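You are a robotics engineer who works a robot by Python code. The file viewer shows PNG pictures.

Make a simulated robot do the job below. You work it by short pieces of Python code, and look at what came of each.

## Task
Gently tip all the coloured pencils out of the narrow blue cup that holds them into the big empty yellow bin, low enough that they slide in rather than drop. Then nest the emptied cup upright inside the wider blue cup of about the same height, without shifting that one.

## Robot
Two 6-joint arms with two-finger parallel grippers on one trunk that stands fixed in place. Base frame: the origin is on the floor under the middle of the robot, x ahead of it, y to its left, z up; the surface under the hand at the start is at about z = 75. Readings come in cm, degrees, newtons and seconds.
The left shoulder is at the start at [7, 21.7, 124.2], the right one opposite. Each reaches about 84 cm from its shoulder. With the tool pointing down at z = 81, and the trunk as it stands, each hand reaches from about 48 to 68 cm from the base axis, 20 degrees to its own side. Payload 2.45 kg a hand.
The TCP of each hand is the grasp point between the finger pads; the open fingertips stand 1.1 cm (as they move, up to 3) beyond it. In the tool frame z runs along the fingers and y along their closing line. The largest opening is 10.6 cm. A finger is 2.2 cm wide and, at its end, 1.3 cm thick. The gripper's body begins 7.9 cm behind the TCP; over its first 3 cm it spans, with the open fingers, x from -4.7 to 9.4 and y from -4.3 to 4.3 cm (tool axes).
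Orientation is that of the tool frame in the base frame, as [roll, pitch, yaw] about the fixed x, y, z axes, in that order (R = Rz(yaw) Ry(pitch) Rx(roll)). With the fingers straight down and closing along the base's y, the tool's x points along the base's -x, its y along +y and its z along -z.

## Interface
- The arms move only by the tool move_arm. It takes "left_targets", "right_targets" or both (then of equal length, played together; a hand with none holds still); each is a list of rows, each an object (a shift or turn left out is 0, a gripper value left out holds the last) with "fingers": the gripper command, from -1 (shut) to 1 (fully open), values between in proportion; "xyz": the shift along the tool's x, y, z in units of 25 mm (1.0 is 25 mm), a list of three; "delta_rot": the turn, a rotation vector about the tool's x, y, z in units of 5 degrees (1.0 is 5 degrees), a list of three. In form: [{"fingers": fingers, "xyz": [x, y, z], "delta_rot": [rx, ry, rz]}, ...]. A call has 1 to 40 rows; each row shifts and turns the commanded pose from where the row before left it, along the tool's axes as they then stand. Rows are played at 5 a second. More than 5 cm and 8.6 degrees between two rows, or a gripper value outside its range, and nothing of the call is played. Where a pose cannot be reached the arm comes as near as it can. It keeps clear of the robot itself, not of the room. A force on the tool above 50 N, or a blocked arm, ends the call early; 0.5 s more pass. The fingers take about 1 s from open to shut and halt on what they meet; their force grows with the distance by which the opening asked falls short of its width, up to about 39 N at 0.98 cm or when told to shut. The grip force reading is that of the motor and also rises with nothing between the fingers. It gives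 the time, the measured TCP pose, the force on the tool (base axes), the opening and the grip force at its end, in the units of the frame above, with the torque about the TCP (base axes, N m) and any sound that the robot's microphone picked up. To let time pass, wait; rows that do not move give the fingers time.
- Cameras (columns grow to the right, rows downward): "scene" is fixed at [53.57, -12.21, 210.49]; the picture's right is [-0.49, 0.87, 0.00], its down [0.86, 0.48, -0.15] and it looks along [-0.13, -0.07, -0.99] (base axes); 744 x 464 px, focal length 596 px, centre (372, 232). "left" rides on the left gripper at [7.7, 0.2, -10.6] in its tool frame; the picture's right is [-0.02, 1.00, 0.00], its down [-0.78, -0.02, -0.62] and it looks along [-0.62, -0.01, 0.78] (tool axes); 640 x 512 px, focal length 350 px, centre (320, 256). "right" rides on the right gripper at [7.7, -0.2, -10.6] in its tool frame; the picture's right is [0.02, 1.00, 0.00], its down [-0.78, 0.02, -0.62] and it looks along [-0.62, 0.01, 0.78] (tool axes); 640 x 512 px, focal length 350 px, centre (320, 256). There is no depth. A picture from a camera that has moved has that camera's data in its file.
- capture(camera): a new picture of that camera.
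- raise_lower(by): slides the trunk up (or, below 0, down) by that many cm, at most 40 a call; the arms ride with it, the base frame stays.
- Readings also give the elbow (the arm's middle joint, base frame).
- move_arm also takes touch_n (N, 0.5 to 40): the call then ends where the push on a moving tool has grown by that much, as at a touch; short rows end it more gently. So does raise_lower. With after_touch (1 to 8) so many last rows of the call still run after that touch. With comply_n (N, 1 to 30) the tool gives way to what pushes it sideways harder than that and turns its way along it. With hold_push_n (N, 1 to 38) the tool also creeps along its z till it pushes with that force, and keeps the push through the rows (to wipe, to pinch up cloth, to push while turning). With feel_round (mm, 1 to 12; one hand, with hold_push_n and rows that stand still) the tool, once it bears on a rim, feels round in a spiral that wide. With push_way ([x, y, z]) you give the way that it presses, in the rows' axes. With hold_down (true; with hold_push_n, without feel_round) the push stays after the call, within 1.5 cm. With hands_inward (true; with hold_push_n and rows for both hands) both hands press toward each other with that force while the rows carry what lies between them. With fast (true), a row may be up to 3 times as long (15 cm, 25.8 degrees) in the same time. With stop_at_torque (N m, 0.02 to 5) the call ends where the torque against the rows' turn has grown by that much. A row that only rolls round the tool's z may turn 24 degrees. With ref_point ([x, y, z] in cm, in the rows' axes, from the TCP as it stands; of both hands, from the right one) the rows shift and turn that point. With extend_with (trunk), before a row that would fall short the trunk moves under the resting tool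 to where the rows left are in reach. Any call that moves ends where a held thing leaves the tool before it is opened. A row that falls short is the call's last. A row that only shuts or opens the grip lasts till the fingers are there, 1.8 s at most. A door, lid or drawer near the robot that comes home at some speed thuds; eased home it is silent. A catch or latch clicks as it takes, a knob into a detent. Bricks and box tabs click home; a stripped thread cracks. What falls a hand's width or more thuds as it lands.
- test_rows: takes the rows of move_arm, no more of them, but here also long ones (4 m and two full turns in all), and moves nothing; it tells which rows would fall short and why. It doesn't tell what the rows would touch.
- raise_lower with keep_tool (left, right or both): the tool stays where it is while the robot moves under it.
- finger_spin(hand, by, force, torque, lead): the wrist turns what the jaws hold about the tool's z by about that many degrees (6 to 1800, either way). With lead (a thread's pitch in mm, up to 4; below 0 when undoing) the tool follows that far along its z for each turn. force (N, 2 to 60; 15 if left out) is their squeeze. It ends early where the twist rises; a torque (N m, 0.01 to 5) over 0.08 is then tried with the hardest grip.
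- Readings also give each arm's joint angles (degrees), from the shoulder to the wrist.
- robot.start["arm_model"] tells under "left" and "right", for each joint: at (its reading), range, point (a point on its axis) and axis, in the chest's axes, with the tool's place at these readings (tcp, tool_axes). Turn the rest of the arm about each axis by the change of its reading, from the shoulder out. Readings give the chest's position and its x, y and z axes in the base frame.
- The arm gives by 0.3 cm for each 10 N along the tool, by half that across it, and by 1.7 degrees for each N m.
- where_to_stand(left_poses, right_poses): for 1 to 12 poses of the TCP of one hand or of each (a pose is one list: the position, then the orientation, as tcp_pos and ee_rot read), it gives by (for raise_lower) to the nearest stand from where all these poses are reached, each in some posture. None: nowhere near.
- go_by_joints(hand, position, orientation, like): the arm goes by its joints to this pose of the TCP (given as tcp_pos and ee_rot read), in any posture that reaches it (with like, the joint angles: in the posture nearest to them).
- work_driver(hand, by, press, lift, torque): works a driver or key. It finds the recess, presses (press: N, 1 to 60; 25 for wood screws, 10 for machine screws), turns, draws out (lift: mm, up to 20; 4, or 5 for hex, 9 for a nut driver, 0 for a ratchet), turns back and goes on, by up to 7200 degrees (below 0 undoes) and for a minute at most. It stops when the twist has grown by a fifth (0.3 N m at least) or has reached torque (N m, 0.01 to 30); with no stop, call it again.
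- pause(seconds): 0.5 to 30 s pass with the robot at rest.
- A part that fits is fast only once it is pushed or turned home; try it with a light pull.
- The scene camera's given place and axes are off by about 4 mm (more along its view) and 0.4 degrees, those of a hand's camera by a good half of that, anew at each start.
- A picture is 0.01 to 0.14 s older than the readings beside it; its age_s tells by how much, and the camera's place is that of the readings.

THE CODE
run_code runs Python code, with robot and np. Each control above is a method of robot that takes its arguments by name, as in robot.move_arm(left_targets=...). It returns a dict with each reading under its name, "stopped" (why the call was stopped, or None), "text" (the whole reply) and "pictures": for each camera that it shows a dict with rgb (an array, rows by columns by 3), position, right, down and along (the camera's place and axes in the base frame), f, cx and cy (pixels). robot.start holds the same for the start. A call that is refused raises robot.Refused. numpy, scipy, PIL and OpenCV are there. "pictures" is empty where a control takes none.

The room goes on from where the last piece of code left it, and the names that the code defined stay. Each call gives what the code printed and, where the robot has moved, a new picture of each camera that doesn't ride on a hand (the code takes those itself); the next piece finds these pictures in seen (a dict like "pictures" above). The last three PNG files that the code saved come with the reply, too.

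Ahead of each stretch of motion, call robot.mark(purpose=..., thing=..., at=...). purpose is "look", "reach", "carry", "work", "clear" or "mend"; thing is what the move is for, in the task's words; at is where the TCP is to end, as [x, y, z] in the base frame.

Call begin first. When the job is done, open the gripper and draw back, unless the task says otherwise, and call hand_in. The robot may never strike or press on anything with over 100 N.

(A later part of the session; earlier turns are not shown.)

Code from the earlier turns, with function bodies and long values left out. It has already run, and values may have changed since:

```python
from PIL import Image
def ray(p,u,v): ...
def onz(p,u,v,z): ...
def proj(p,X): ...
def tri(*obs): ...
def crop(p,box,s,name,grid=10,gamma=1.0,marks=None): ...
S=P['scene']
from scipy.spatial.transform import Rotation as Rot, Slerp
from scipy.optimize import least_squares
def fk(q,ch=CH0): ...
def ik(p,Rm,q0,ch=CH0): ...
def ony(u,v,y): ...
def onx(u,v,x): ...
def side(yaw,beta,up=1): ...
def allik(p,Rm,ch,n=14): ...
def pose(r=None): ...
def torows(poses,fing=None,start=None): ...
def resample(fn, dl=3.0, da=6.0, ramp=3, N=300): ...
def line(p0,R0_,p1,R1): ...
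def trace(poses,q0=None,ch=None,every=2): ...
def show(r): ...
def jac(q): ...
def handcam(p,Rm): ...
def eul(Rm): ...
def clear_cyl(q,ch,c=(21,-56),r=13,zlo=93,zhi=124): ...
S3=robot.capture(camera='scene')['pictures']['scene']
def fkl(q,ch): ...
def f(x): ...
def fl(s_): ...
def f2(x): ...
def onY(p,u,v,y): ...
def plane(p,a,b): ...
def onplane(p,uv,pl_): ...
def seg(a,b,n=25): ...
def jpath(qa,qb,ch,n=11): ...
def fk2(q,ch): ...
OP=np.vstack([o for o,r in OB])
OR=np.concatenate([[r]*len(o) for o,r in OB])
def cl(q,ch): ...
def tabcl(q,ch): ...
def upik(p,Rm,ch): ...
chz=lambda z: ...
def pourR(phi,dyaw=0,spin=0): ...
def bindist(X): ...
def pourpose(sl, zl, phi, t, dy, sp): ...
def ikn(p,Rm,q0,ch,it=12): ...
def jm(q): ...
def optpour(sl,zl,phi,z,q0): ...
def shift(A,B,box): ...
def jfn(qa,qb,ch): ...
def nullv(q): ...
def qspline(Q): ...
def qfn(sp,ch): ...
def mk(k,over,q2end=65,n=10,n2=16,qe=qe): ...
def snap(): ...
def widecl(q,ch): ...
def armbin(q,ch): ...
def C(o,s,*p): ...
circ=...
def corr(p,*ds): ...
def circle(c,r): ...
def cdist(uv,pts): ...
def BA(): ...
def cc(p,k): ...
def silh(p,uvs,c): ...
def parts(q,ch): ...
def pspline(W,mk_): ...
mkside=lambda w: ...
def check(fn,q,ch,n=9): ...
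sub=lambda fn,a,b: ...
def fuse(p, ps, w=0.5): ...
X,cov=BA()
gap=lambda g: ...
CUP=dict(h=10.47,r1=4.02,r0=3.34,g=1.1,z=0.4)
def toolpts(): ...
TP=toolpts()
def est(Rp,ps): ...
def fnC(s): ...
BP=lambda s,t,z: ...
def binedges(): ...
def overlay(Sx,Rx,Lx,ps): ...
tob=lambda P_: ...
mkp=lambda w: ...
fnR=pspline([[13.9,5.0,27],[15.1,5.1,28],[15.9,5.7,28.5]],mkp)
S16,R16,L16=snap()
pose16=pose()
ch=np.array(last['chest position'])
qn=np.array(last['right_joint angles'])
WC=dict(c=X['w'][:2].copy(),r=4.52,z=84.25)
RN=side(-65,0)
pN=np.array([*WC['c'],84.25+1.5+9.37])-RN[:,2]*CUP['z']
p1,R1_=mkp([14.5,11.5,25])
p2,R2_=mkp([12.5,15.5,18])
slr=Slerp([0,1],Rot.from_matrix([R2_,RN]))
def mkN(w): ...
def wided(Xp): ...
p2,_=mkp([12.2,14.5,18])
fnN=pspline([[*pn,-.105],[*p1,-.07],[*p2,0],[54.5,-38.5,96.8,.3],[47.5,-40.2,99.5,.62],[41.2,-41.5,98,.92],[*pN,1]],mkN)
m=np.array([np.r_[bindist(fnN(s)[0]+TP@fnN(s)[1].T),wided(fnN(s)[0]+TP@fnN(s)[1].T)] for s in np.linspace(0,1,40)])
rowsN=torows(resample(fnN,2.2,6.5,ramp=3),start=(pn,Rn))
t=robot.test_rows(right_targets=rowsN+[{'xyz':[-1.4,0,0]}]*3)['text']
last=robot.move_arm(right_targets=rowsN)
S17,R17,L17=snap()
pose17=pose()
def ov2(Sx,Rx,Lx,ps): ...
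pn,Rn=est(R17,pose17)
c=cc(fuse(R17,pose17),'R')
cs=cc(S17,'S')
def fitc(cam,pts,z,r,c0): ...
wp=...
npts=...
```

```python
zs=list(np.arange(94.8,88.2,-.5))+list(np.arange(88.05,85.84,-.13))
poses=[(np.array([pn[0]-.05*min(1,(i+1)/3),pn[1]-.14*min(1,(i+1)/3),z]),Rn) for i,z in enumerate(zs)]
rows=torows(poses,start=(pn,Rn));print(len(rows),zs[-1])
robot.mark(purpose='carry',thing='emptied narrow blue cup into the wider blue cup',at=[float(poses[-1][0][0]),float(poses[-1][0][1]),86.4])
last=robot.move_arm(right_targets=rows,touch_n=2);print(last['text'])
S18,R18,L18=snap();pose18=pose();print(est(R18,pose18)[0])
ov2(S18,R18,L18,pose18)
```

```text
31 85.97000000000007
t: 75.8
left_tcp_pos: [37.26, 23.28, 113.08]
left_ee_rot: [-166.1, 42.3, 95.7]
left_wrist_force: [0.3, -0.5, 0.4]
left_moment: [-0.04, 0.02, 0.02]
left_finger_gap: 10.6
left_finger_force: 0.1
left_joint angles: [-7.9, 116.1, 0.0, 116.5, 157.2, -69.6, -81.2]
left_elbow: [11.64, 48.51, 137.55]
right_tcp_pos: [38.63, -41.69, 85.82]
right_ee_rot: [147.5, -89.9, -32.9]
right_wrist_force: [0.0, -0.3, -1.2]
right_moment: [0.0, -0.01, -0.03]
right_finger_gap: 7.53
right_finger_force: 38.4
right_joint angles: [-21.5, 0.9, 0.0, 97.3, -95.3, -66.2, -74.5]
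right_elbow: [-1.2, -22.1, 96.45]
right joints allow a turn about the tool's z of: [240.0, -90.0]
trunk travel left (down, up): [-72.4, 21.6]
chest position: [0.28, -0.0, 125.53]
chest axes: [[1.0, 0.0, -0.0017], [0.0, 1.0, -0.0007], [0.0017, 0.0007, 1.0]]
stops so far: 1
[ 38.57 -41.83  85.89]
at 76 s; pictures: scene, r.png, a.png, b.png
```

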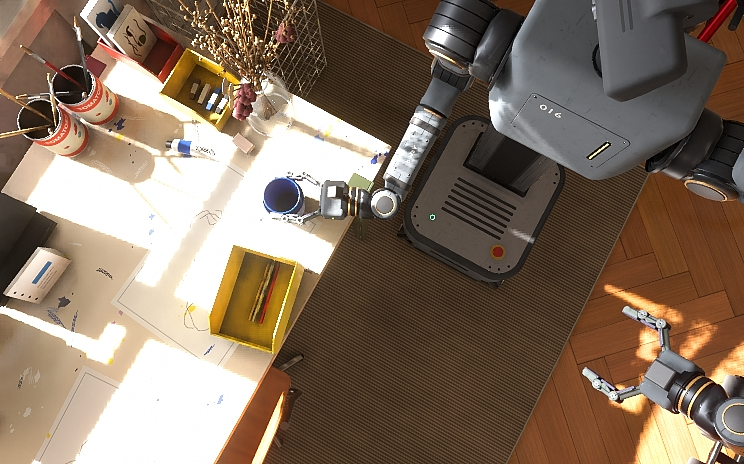

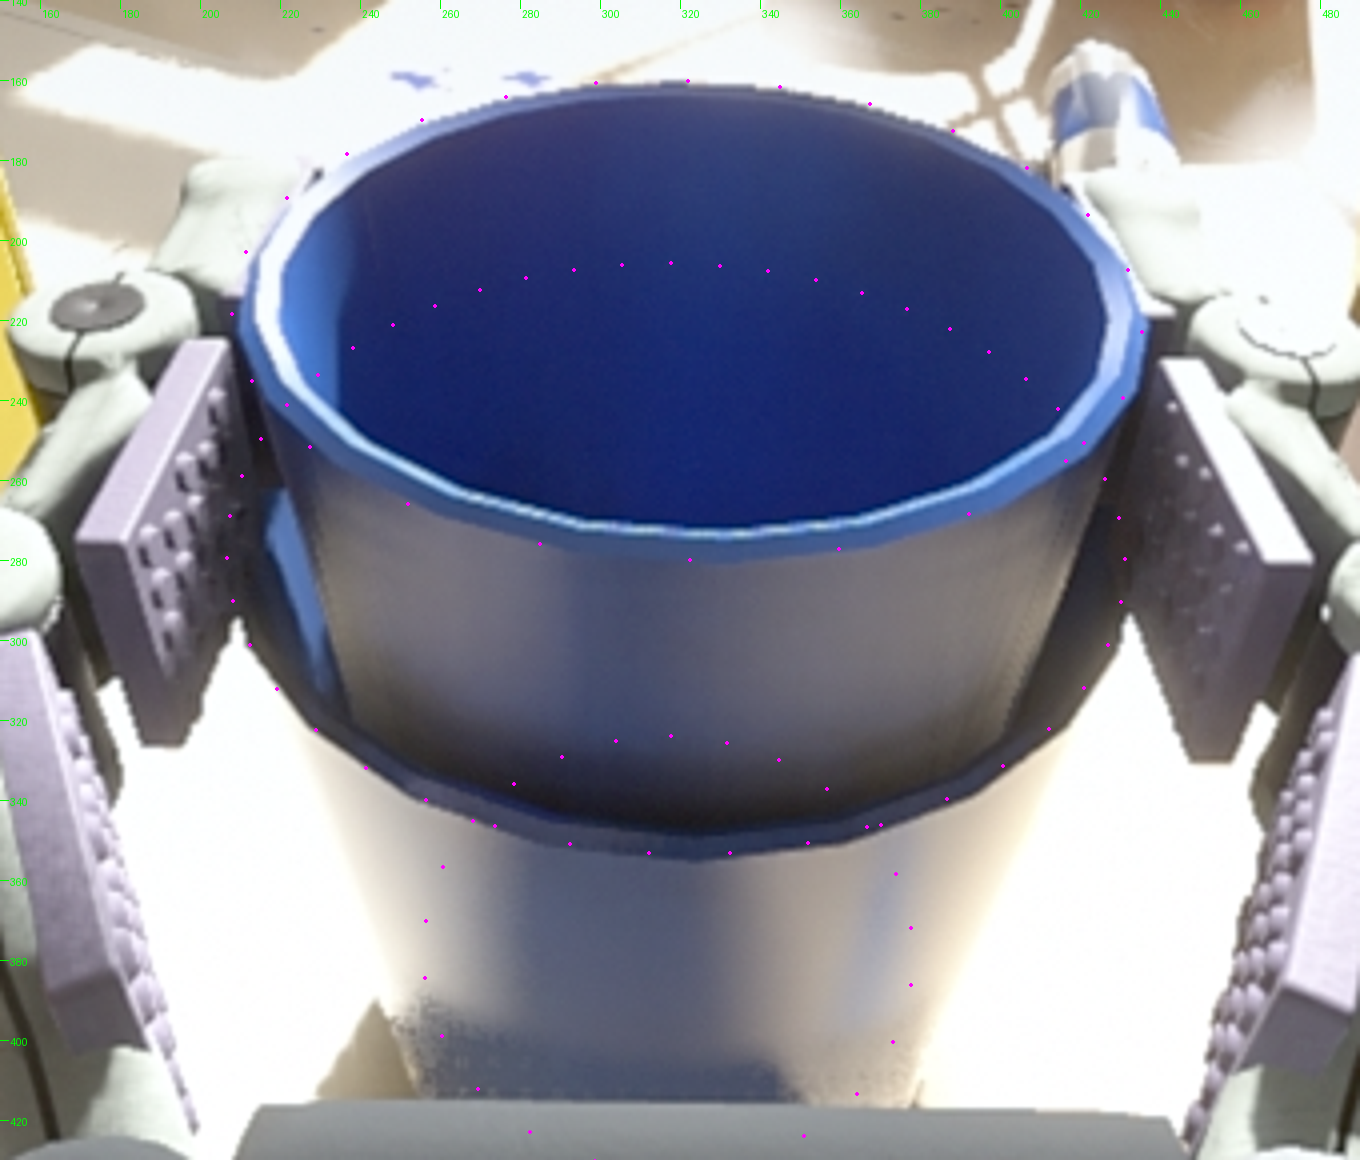

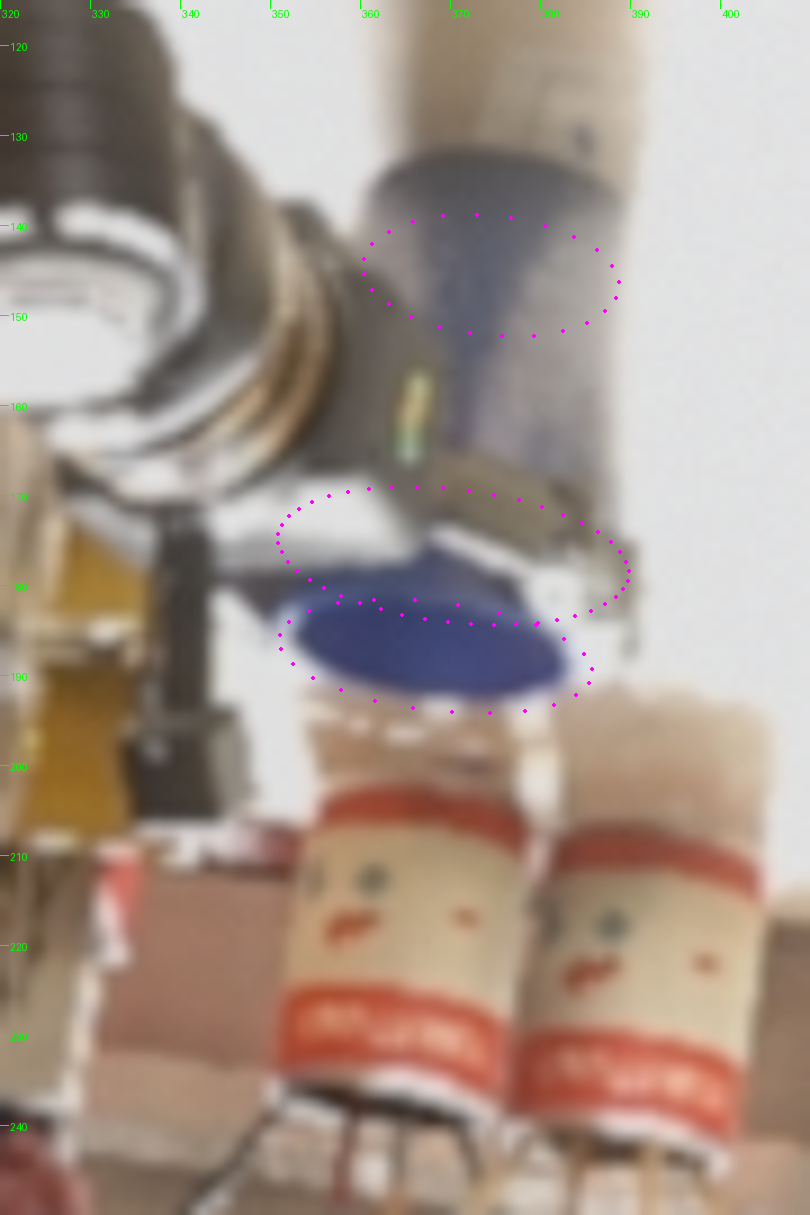

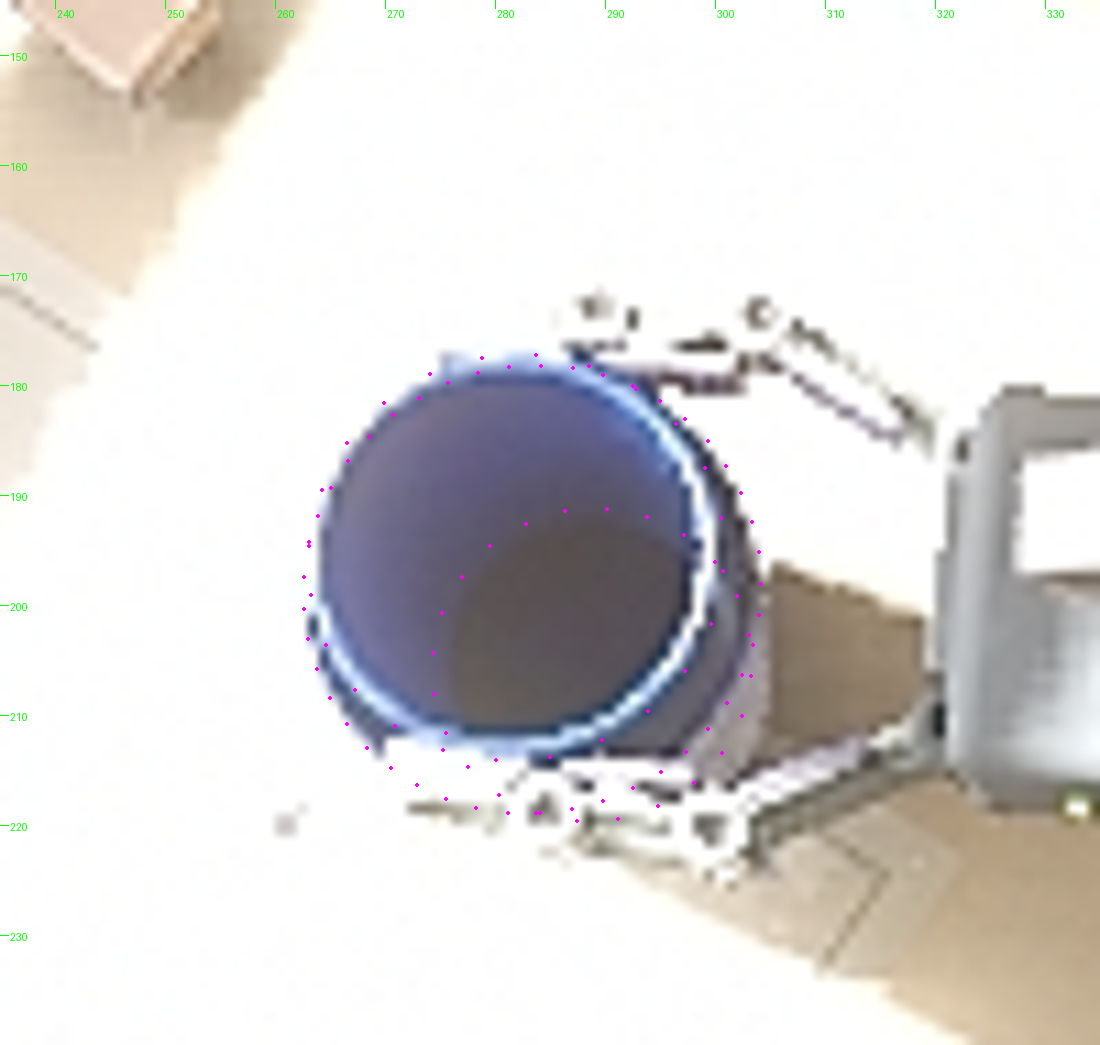

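```python
last=robot.move_arm(right_targets=[{'xyz':[-.08/2.5,0,0]}]*5+[{}]*3,touch_n=1.5);print(last['text'])
S19,R19,L19=snap();pose19=pose();print(est(R19,pose19)[0])
crop(R19,(150,140,490,430),4,'r.png',grid=20,gamma=.6)
```

```text
t: 77.7
left_tcp_pos: [37.26, 23.28, 113.08]
left_ee_rot: [-166.1, 42.3, 95.7]
left_wrist_force: [-0.2, -0.5, 0.2]
left_mean force: [-0.05, 0.07, 0.02]
left_moment: [0.0, -0.01, 0.01]
left_finger_gap: 10.6
left_finger_force: 0.1
left_joint angles: [-7.9, 116.1, 0.0, 116.5, 157.2, -69.6, -81.2]
left_elbow: [11.64, 48.51, 137.55]
right_tcp_pos: [38.59, -41.78, 85.42]
right_ee_rot: [163.1, -89.8, -48.6]
right_wrist_force: [0.4, -0.3, -0.6]
right_mean force: [-0.12, -0.21, -0.41]
right_moment: [-0.02, 0.0, 0.03]
right_finger_gap: 7.53
right_finger_force: 38.7
right_joint angles: [-21.2, 0.9, 0.0, 96.4, -95.6, -66.3, -73.7]
right_elbow: [-1.24, -22.02, 96.63]
right joints allow a turn about the tool's z of: [240.0, -90.0]
trunk travel left (down, up): [-72.4, 21.6]
chest position: [0.28, -0.0, 125.53]
chest axes: [[1.0, 0.0, -0.0017], [0.0, 1.0, -0.0006], [0.0017, 0.0006, 1.0]]
stops so far: 1
[ 38.54 -41.84  85.51]
at 78 s; pictures: scene, r.png
```

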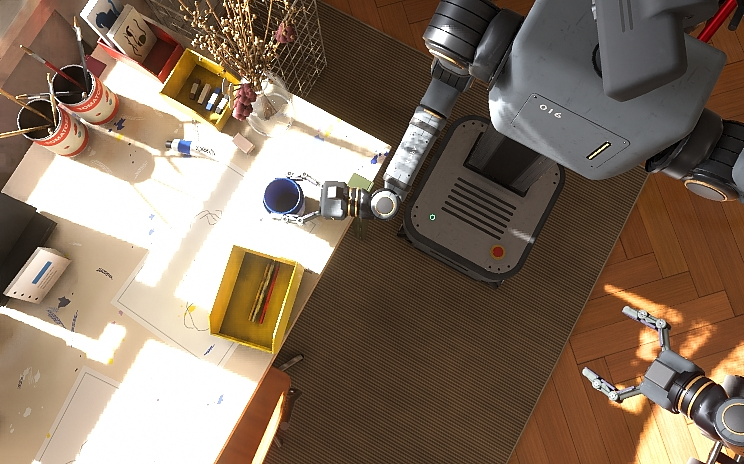

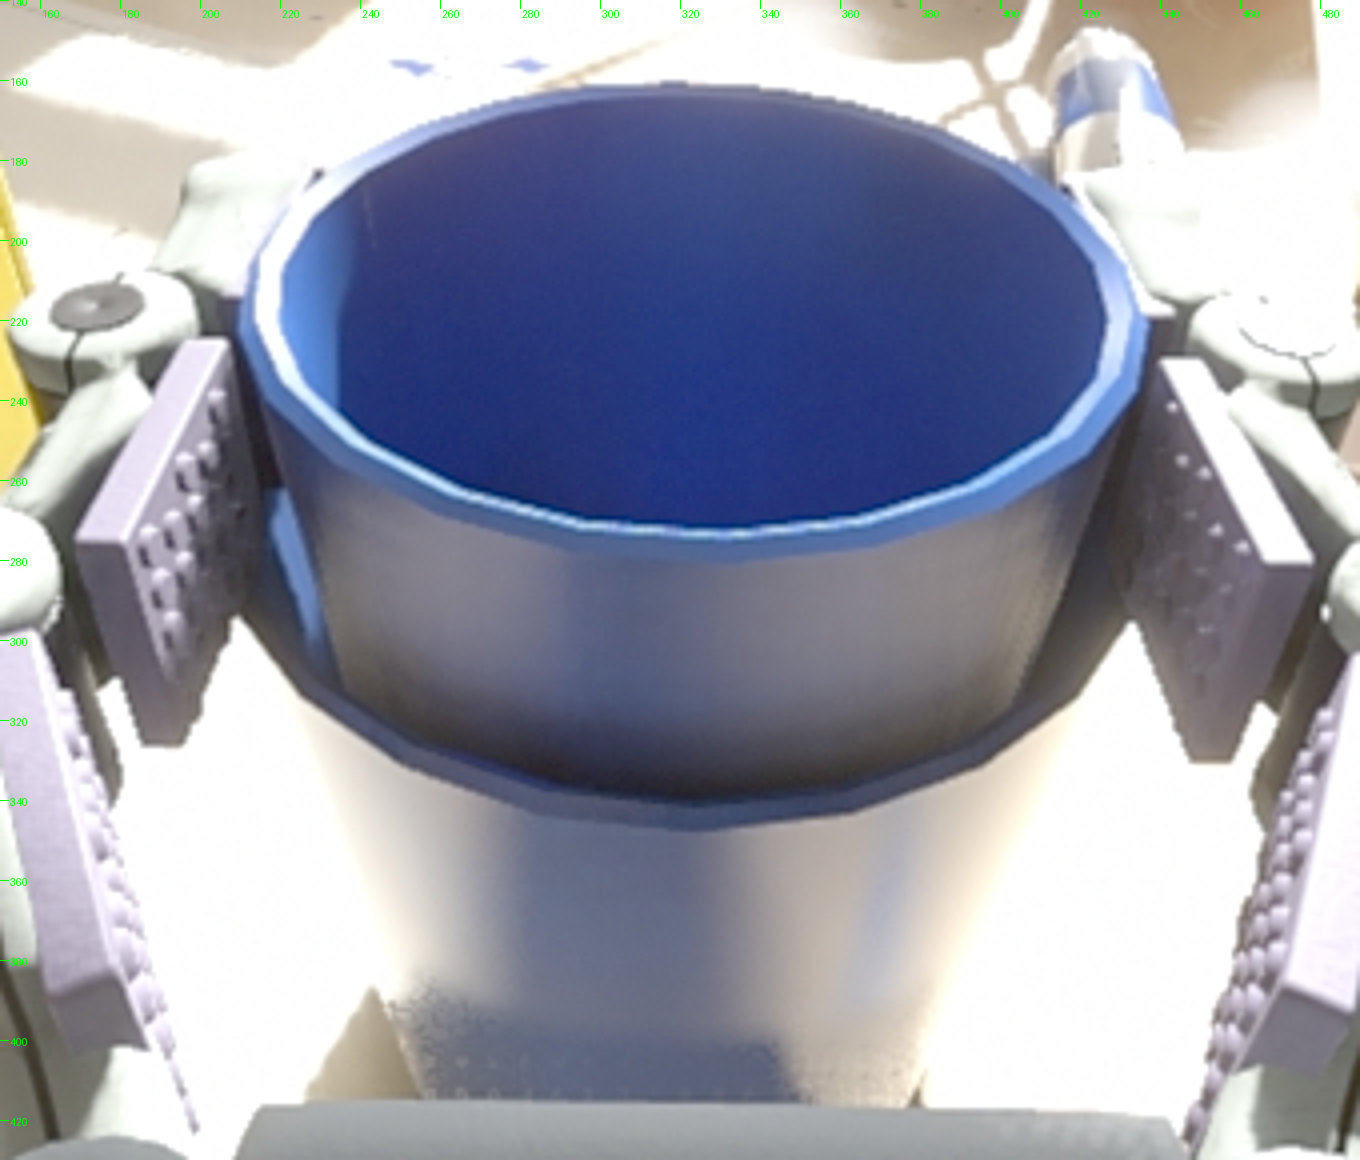

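```python
pn,Rn=est(R19,pose19);ch=np.array(last['chest position']);qn=np.array(last['right_joint angles'])
pC=np.array([38,-32,101.])
fnX=pspline([[*pn,-65.4,0],[*(pn-Rn[:,2]*1.5+[0,0,4]),-65.4,0],[*pC,-72,8]],mkside)
check(fnX,qn,ch,5)
rows=[{'fingers':gap(g)} for g in (7.3,7.7,8.1,9.0,10.6)]+torows(resample(fnX,2.2,5,ramp=3),start=(pn,Rn))
t=robot.test_rows(right_targets=rows)['text'];print(len(rows),t)
assert 'every row' in t
robot.mark(purpose='clear',thing='nested narrow blue cup',at=pC.tolist())
last=robot.move_arm(right_targets=rows);print(last['text'])
S20,R20,L20=snap();pose20=pose()
c=cc(fuse(R20,pose20),'R');wc=circle((*WC['c'],WC['z']),WC['r'])[::6];wb=circle((*WC['c'],75.07),3.46)[::6]
crop(R20,(0,0,640,512),2,'r.png',grid=50,marks=[proj(c,wc),proj(c,wb)])
crop(L20,(320,105,430,215),9,'a.png',gamma=.8)
Image.fromarray(np.hstack([S['rgb'][:380,:400],S20['rgb'][:380,:400]])).resize((2000,950),Image.LANCZOS).save('b.png')
print('flowers',shift(S3,S20,(176,0,256,80)),'cans',shift(S,S20,(0,20,96,148)),'tube',shift(S,S20,(160,128,224,168)),'bin',shift(S,S20,(200,325,280,365)))
```

```text
[ 38.5 -41.8  85.5] [-22.   1.   0.  97. -96. -66. -74.] 0.0 flw [23.8, 26.1, 17.9, 9.2] wide 0.4 bin 11.0 tab 5.6
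[ 37.9 -40.3  89.8] [-25.  -3.   0. 107. -96. -65. -81.] 0.0 flw [24.9, 27.9, 18.8, 10.1] wide 4.1 bin 11.8 tab 9.9
[ 37.9 -38.2  93.8] [-26. -11.   0. 115. -99. -62. -89.] 0.0 flw [25.1, 30.1, 19.5, 10.0] wide 7.9 bin 13.1 tab 14.1
[ 37.9 -35.4  97.6] [ -25.  -23.    0.  121. -104.  -57.  -97.] 0.5 flw [25.1, 32.2, 21.3, 11.1] wide 11.5 bin 15.1 tab 18.2
[ 38. -32. 101.] [ -19.  -23.    0.  121. -101.  -62. -104.] 4.9 flw [25.1, 32.3, 21.4, 10.9] wide 13.5 bin 14.9 tab 20.6
17 right hand would fall short: row 11, 12, 13, 14, 15, 16, 17 (row 11: the arm would meet the robot's body; short by 0.4 cm and 0.0 degrees; the last pose is in reach with the trunk moved by -60.0 cm; with extend_with the robot looks for a place from which the rows are in reach)
Traceback (most recent call last):
  File "code64", line 8, in <module>
    assert 'every row' in t
           ^^^^^^^^^^^^^^^^
AssertionError
at 78 s; pictures: scene
```

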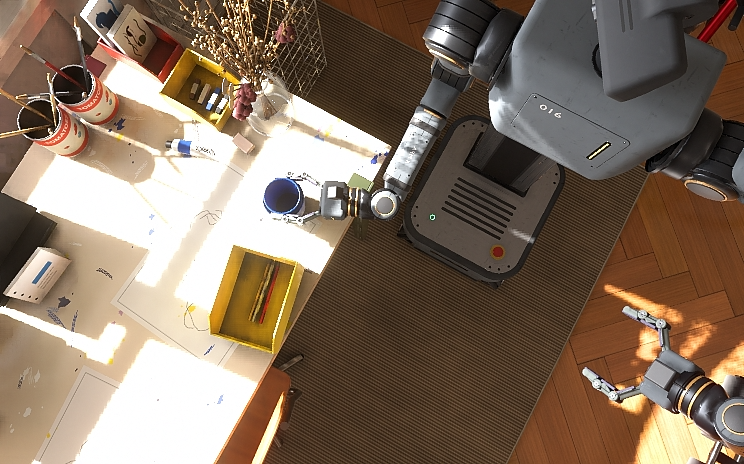

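```python
pC=np.array([40,-37.5,105.])
fnX=pspline([[*pn,-65.4,0],[*(pn-Rn[:,2]*.6+[0,0,4]),-65,0],[*pC,-56,22]],mkside)
check(fnX,qn,ch,5)
rows=[{'fingers':gap(g)} for g in (7.3,7.7,8.1,9.0,10.6)]+torows(resample(fnX,2.2,5,ramp=3),start=(pn,Rn))
t=robot.test_rows(right_targets=rows)['text'];print(len(rows),t)
assert 'every row' in t
robot.mark(purpose='clear',thing='nested narrow blue cup',at=pC.tolist())
last=robot.move_arm(right_targets=rows);print(last['text'])
S20,R20,L20=snap();pose20=pose()
c=cc(fuse(R20,pose20),'R');wc=circle((*WC['c'],WC['z']),WC['r'])[::6];wb=circle((*WC['c'],75.07),3.46)[::6]
crop(S20,(190,160,340,370),6,'r.png',gamma=.7,marks=[np.array(circ['wrim']['S'])])
crop(L20,(320,105,430,215),9,'a.png',gamma=.8)
Image.fromarray(np.hstack([S['rgb'][:380,:400],S20['rgb'][:380,:400]])).resize((2000,950),Image.LANCZOS).save('b.png')
print('flowers',shift(S3,S20,(176,0,256,80)),'cans',shift(S,S20,(0,20,96,148)),'tube',shift(S,S20,(160,128,224,168)),'bin',shift(S,S20,(200,325,280,365)),'wide base',shift(L17,L20,(356,118,396,150)))
```

```text
[ 38.5 -41.8  85.5] [-22.   1.   0.  97. -96. -66. -74.] 0.0 flw [23.8, 26.1, 17.9, 9.2] wide 0.4 bin 11.0 tab 5.6
[ 38.3 -41.1  90.5] [-25.  -1.   0. 109. -94. -65. -83.] 0.0 flw [24.4, 27.0, 17.8, 9.7] wide 4.6 bin 11.6 tab 10.5
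[ 38.5 -40.2  95.4] [-27.  -3.   0. 121. -87. -62. -96.] 0.0 flw [25.1, 27.3, 16.9, 7.5] wide 9.3 bin 13.5 tab 16.1
[ 39.  -39.  100.2] [ -26.   -8.    0.  134.  -74.  -61. -117.] 0.0 flw [25.1, 27.6, 17.3, 7.3] wide 13.9 bin 17.1 tab 22.0
[ 40.  -37.5 105. ] [ -17.  -11.    0.  144.  -57.  -72. -143.] 0.2 flw [25.1, 28.5, 19.2, 9.5] wide 18.5 bin 21.7 tab 22.3
18 every row is in reach
t: 82.8
left_tcp_pos: [37.25, 23.28, 113.09]
left_ee_rot: [-166.1, 42.3, 95.7]
left_wrist_force: [0.5, -0.4, 1.3]
left_moment: [0.05, 0.01, 0.01]
left_finger_gap: 10.6
left_finger_force: 0.1
left_joint angles: [-7.8, 116.1, 0.0, 116.5, 157.2, -69.6, -81.2]
left_elbow: [11.64, 48.51, 137.55]
right_tcp_pos: [40.14, -37.41, 104.79]
right_ee_rot: [-179.9, -67.9, -55.9]
right_wrist_force: [-0.5, 0.3, 0.6]
right_moment: [-0.01, -0.01, -0.01]
right_finger_gap: 10.59
right_finger_force: 0.1
right_joint angles: [-17.3, -7.9, 0.0, 143.8, -55.2, -73.6, -141.1]
right_elbow: [0.82, -17.61, 95.75]
right joints allow a turn about the tool's z of: [0.0, 0.0]
trunk travel left (down, up): [-72.4, 21.6]
chest position: [0.28, -0.0, 125.53]
chest axes: [[1.0, 0.0, -0.0017], [0.0, 1.0, -0.0006], [0.0017, 0.0006, 1.0]]
stops so far: 1
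flowers [-0.    0.01] cans [ 0.04 -0.01] tube [ 0.03 -0.48] bin [ 0.05 -0.01] wide base [-0.4  -0.38]
at 83 s; pictures: scene, r.png, a.png, b.png
```

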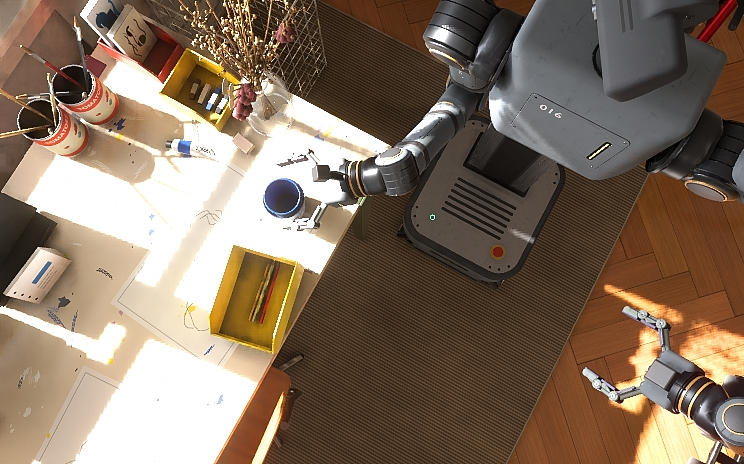

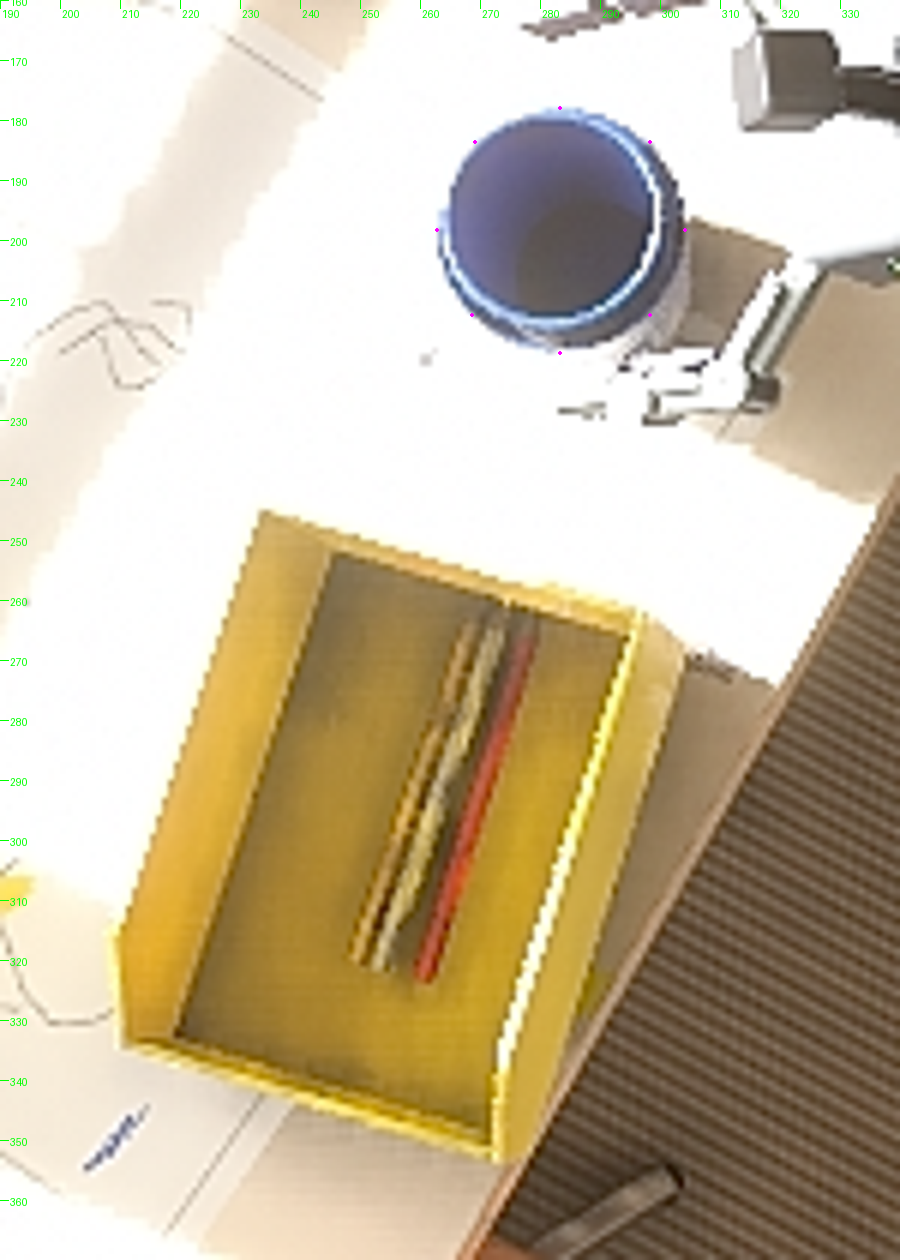

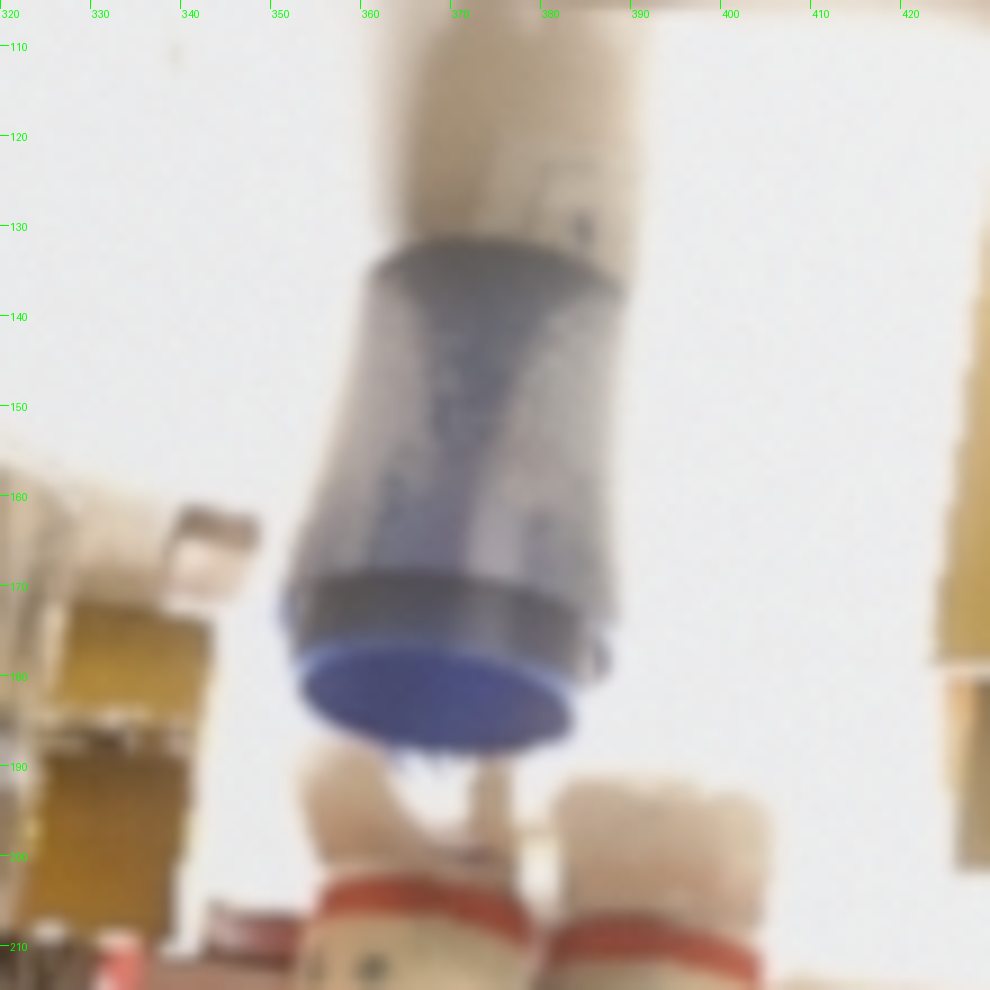

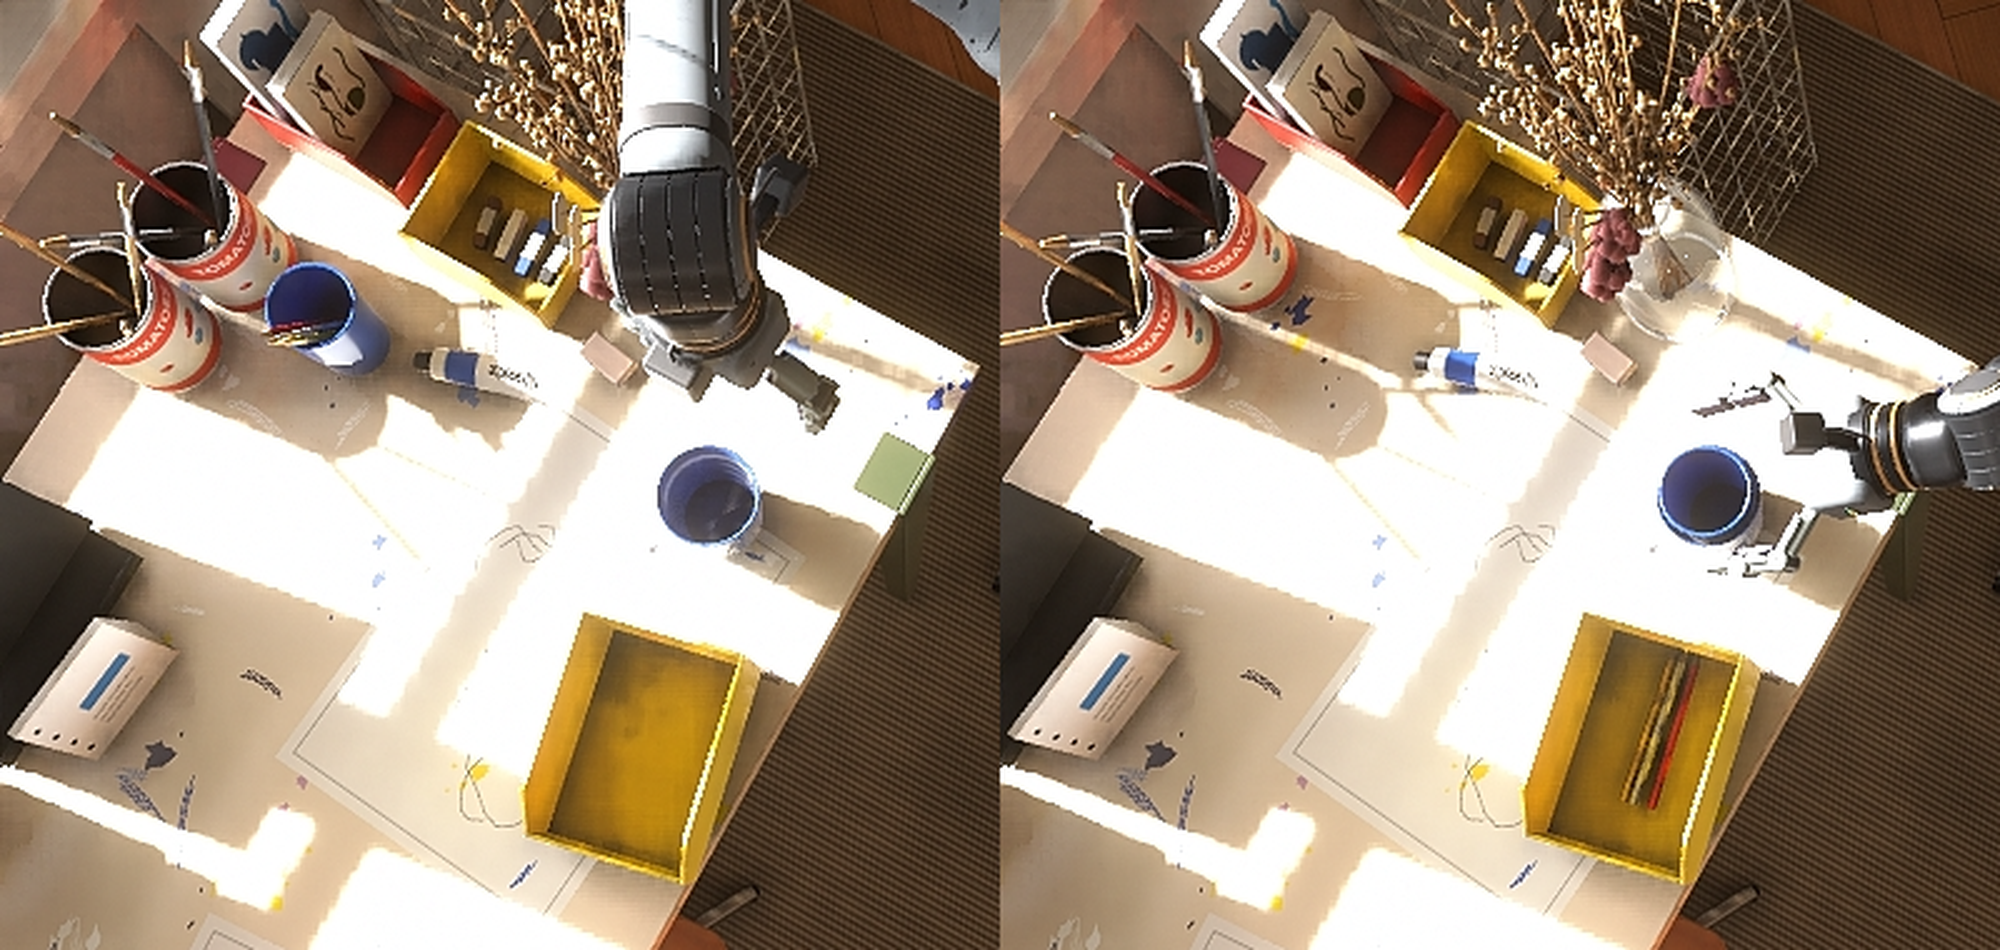

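Request:
hand_in()

```text
Handed in.
```

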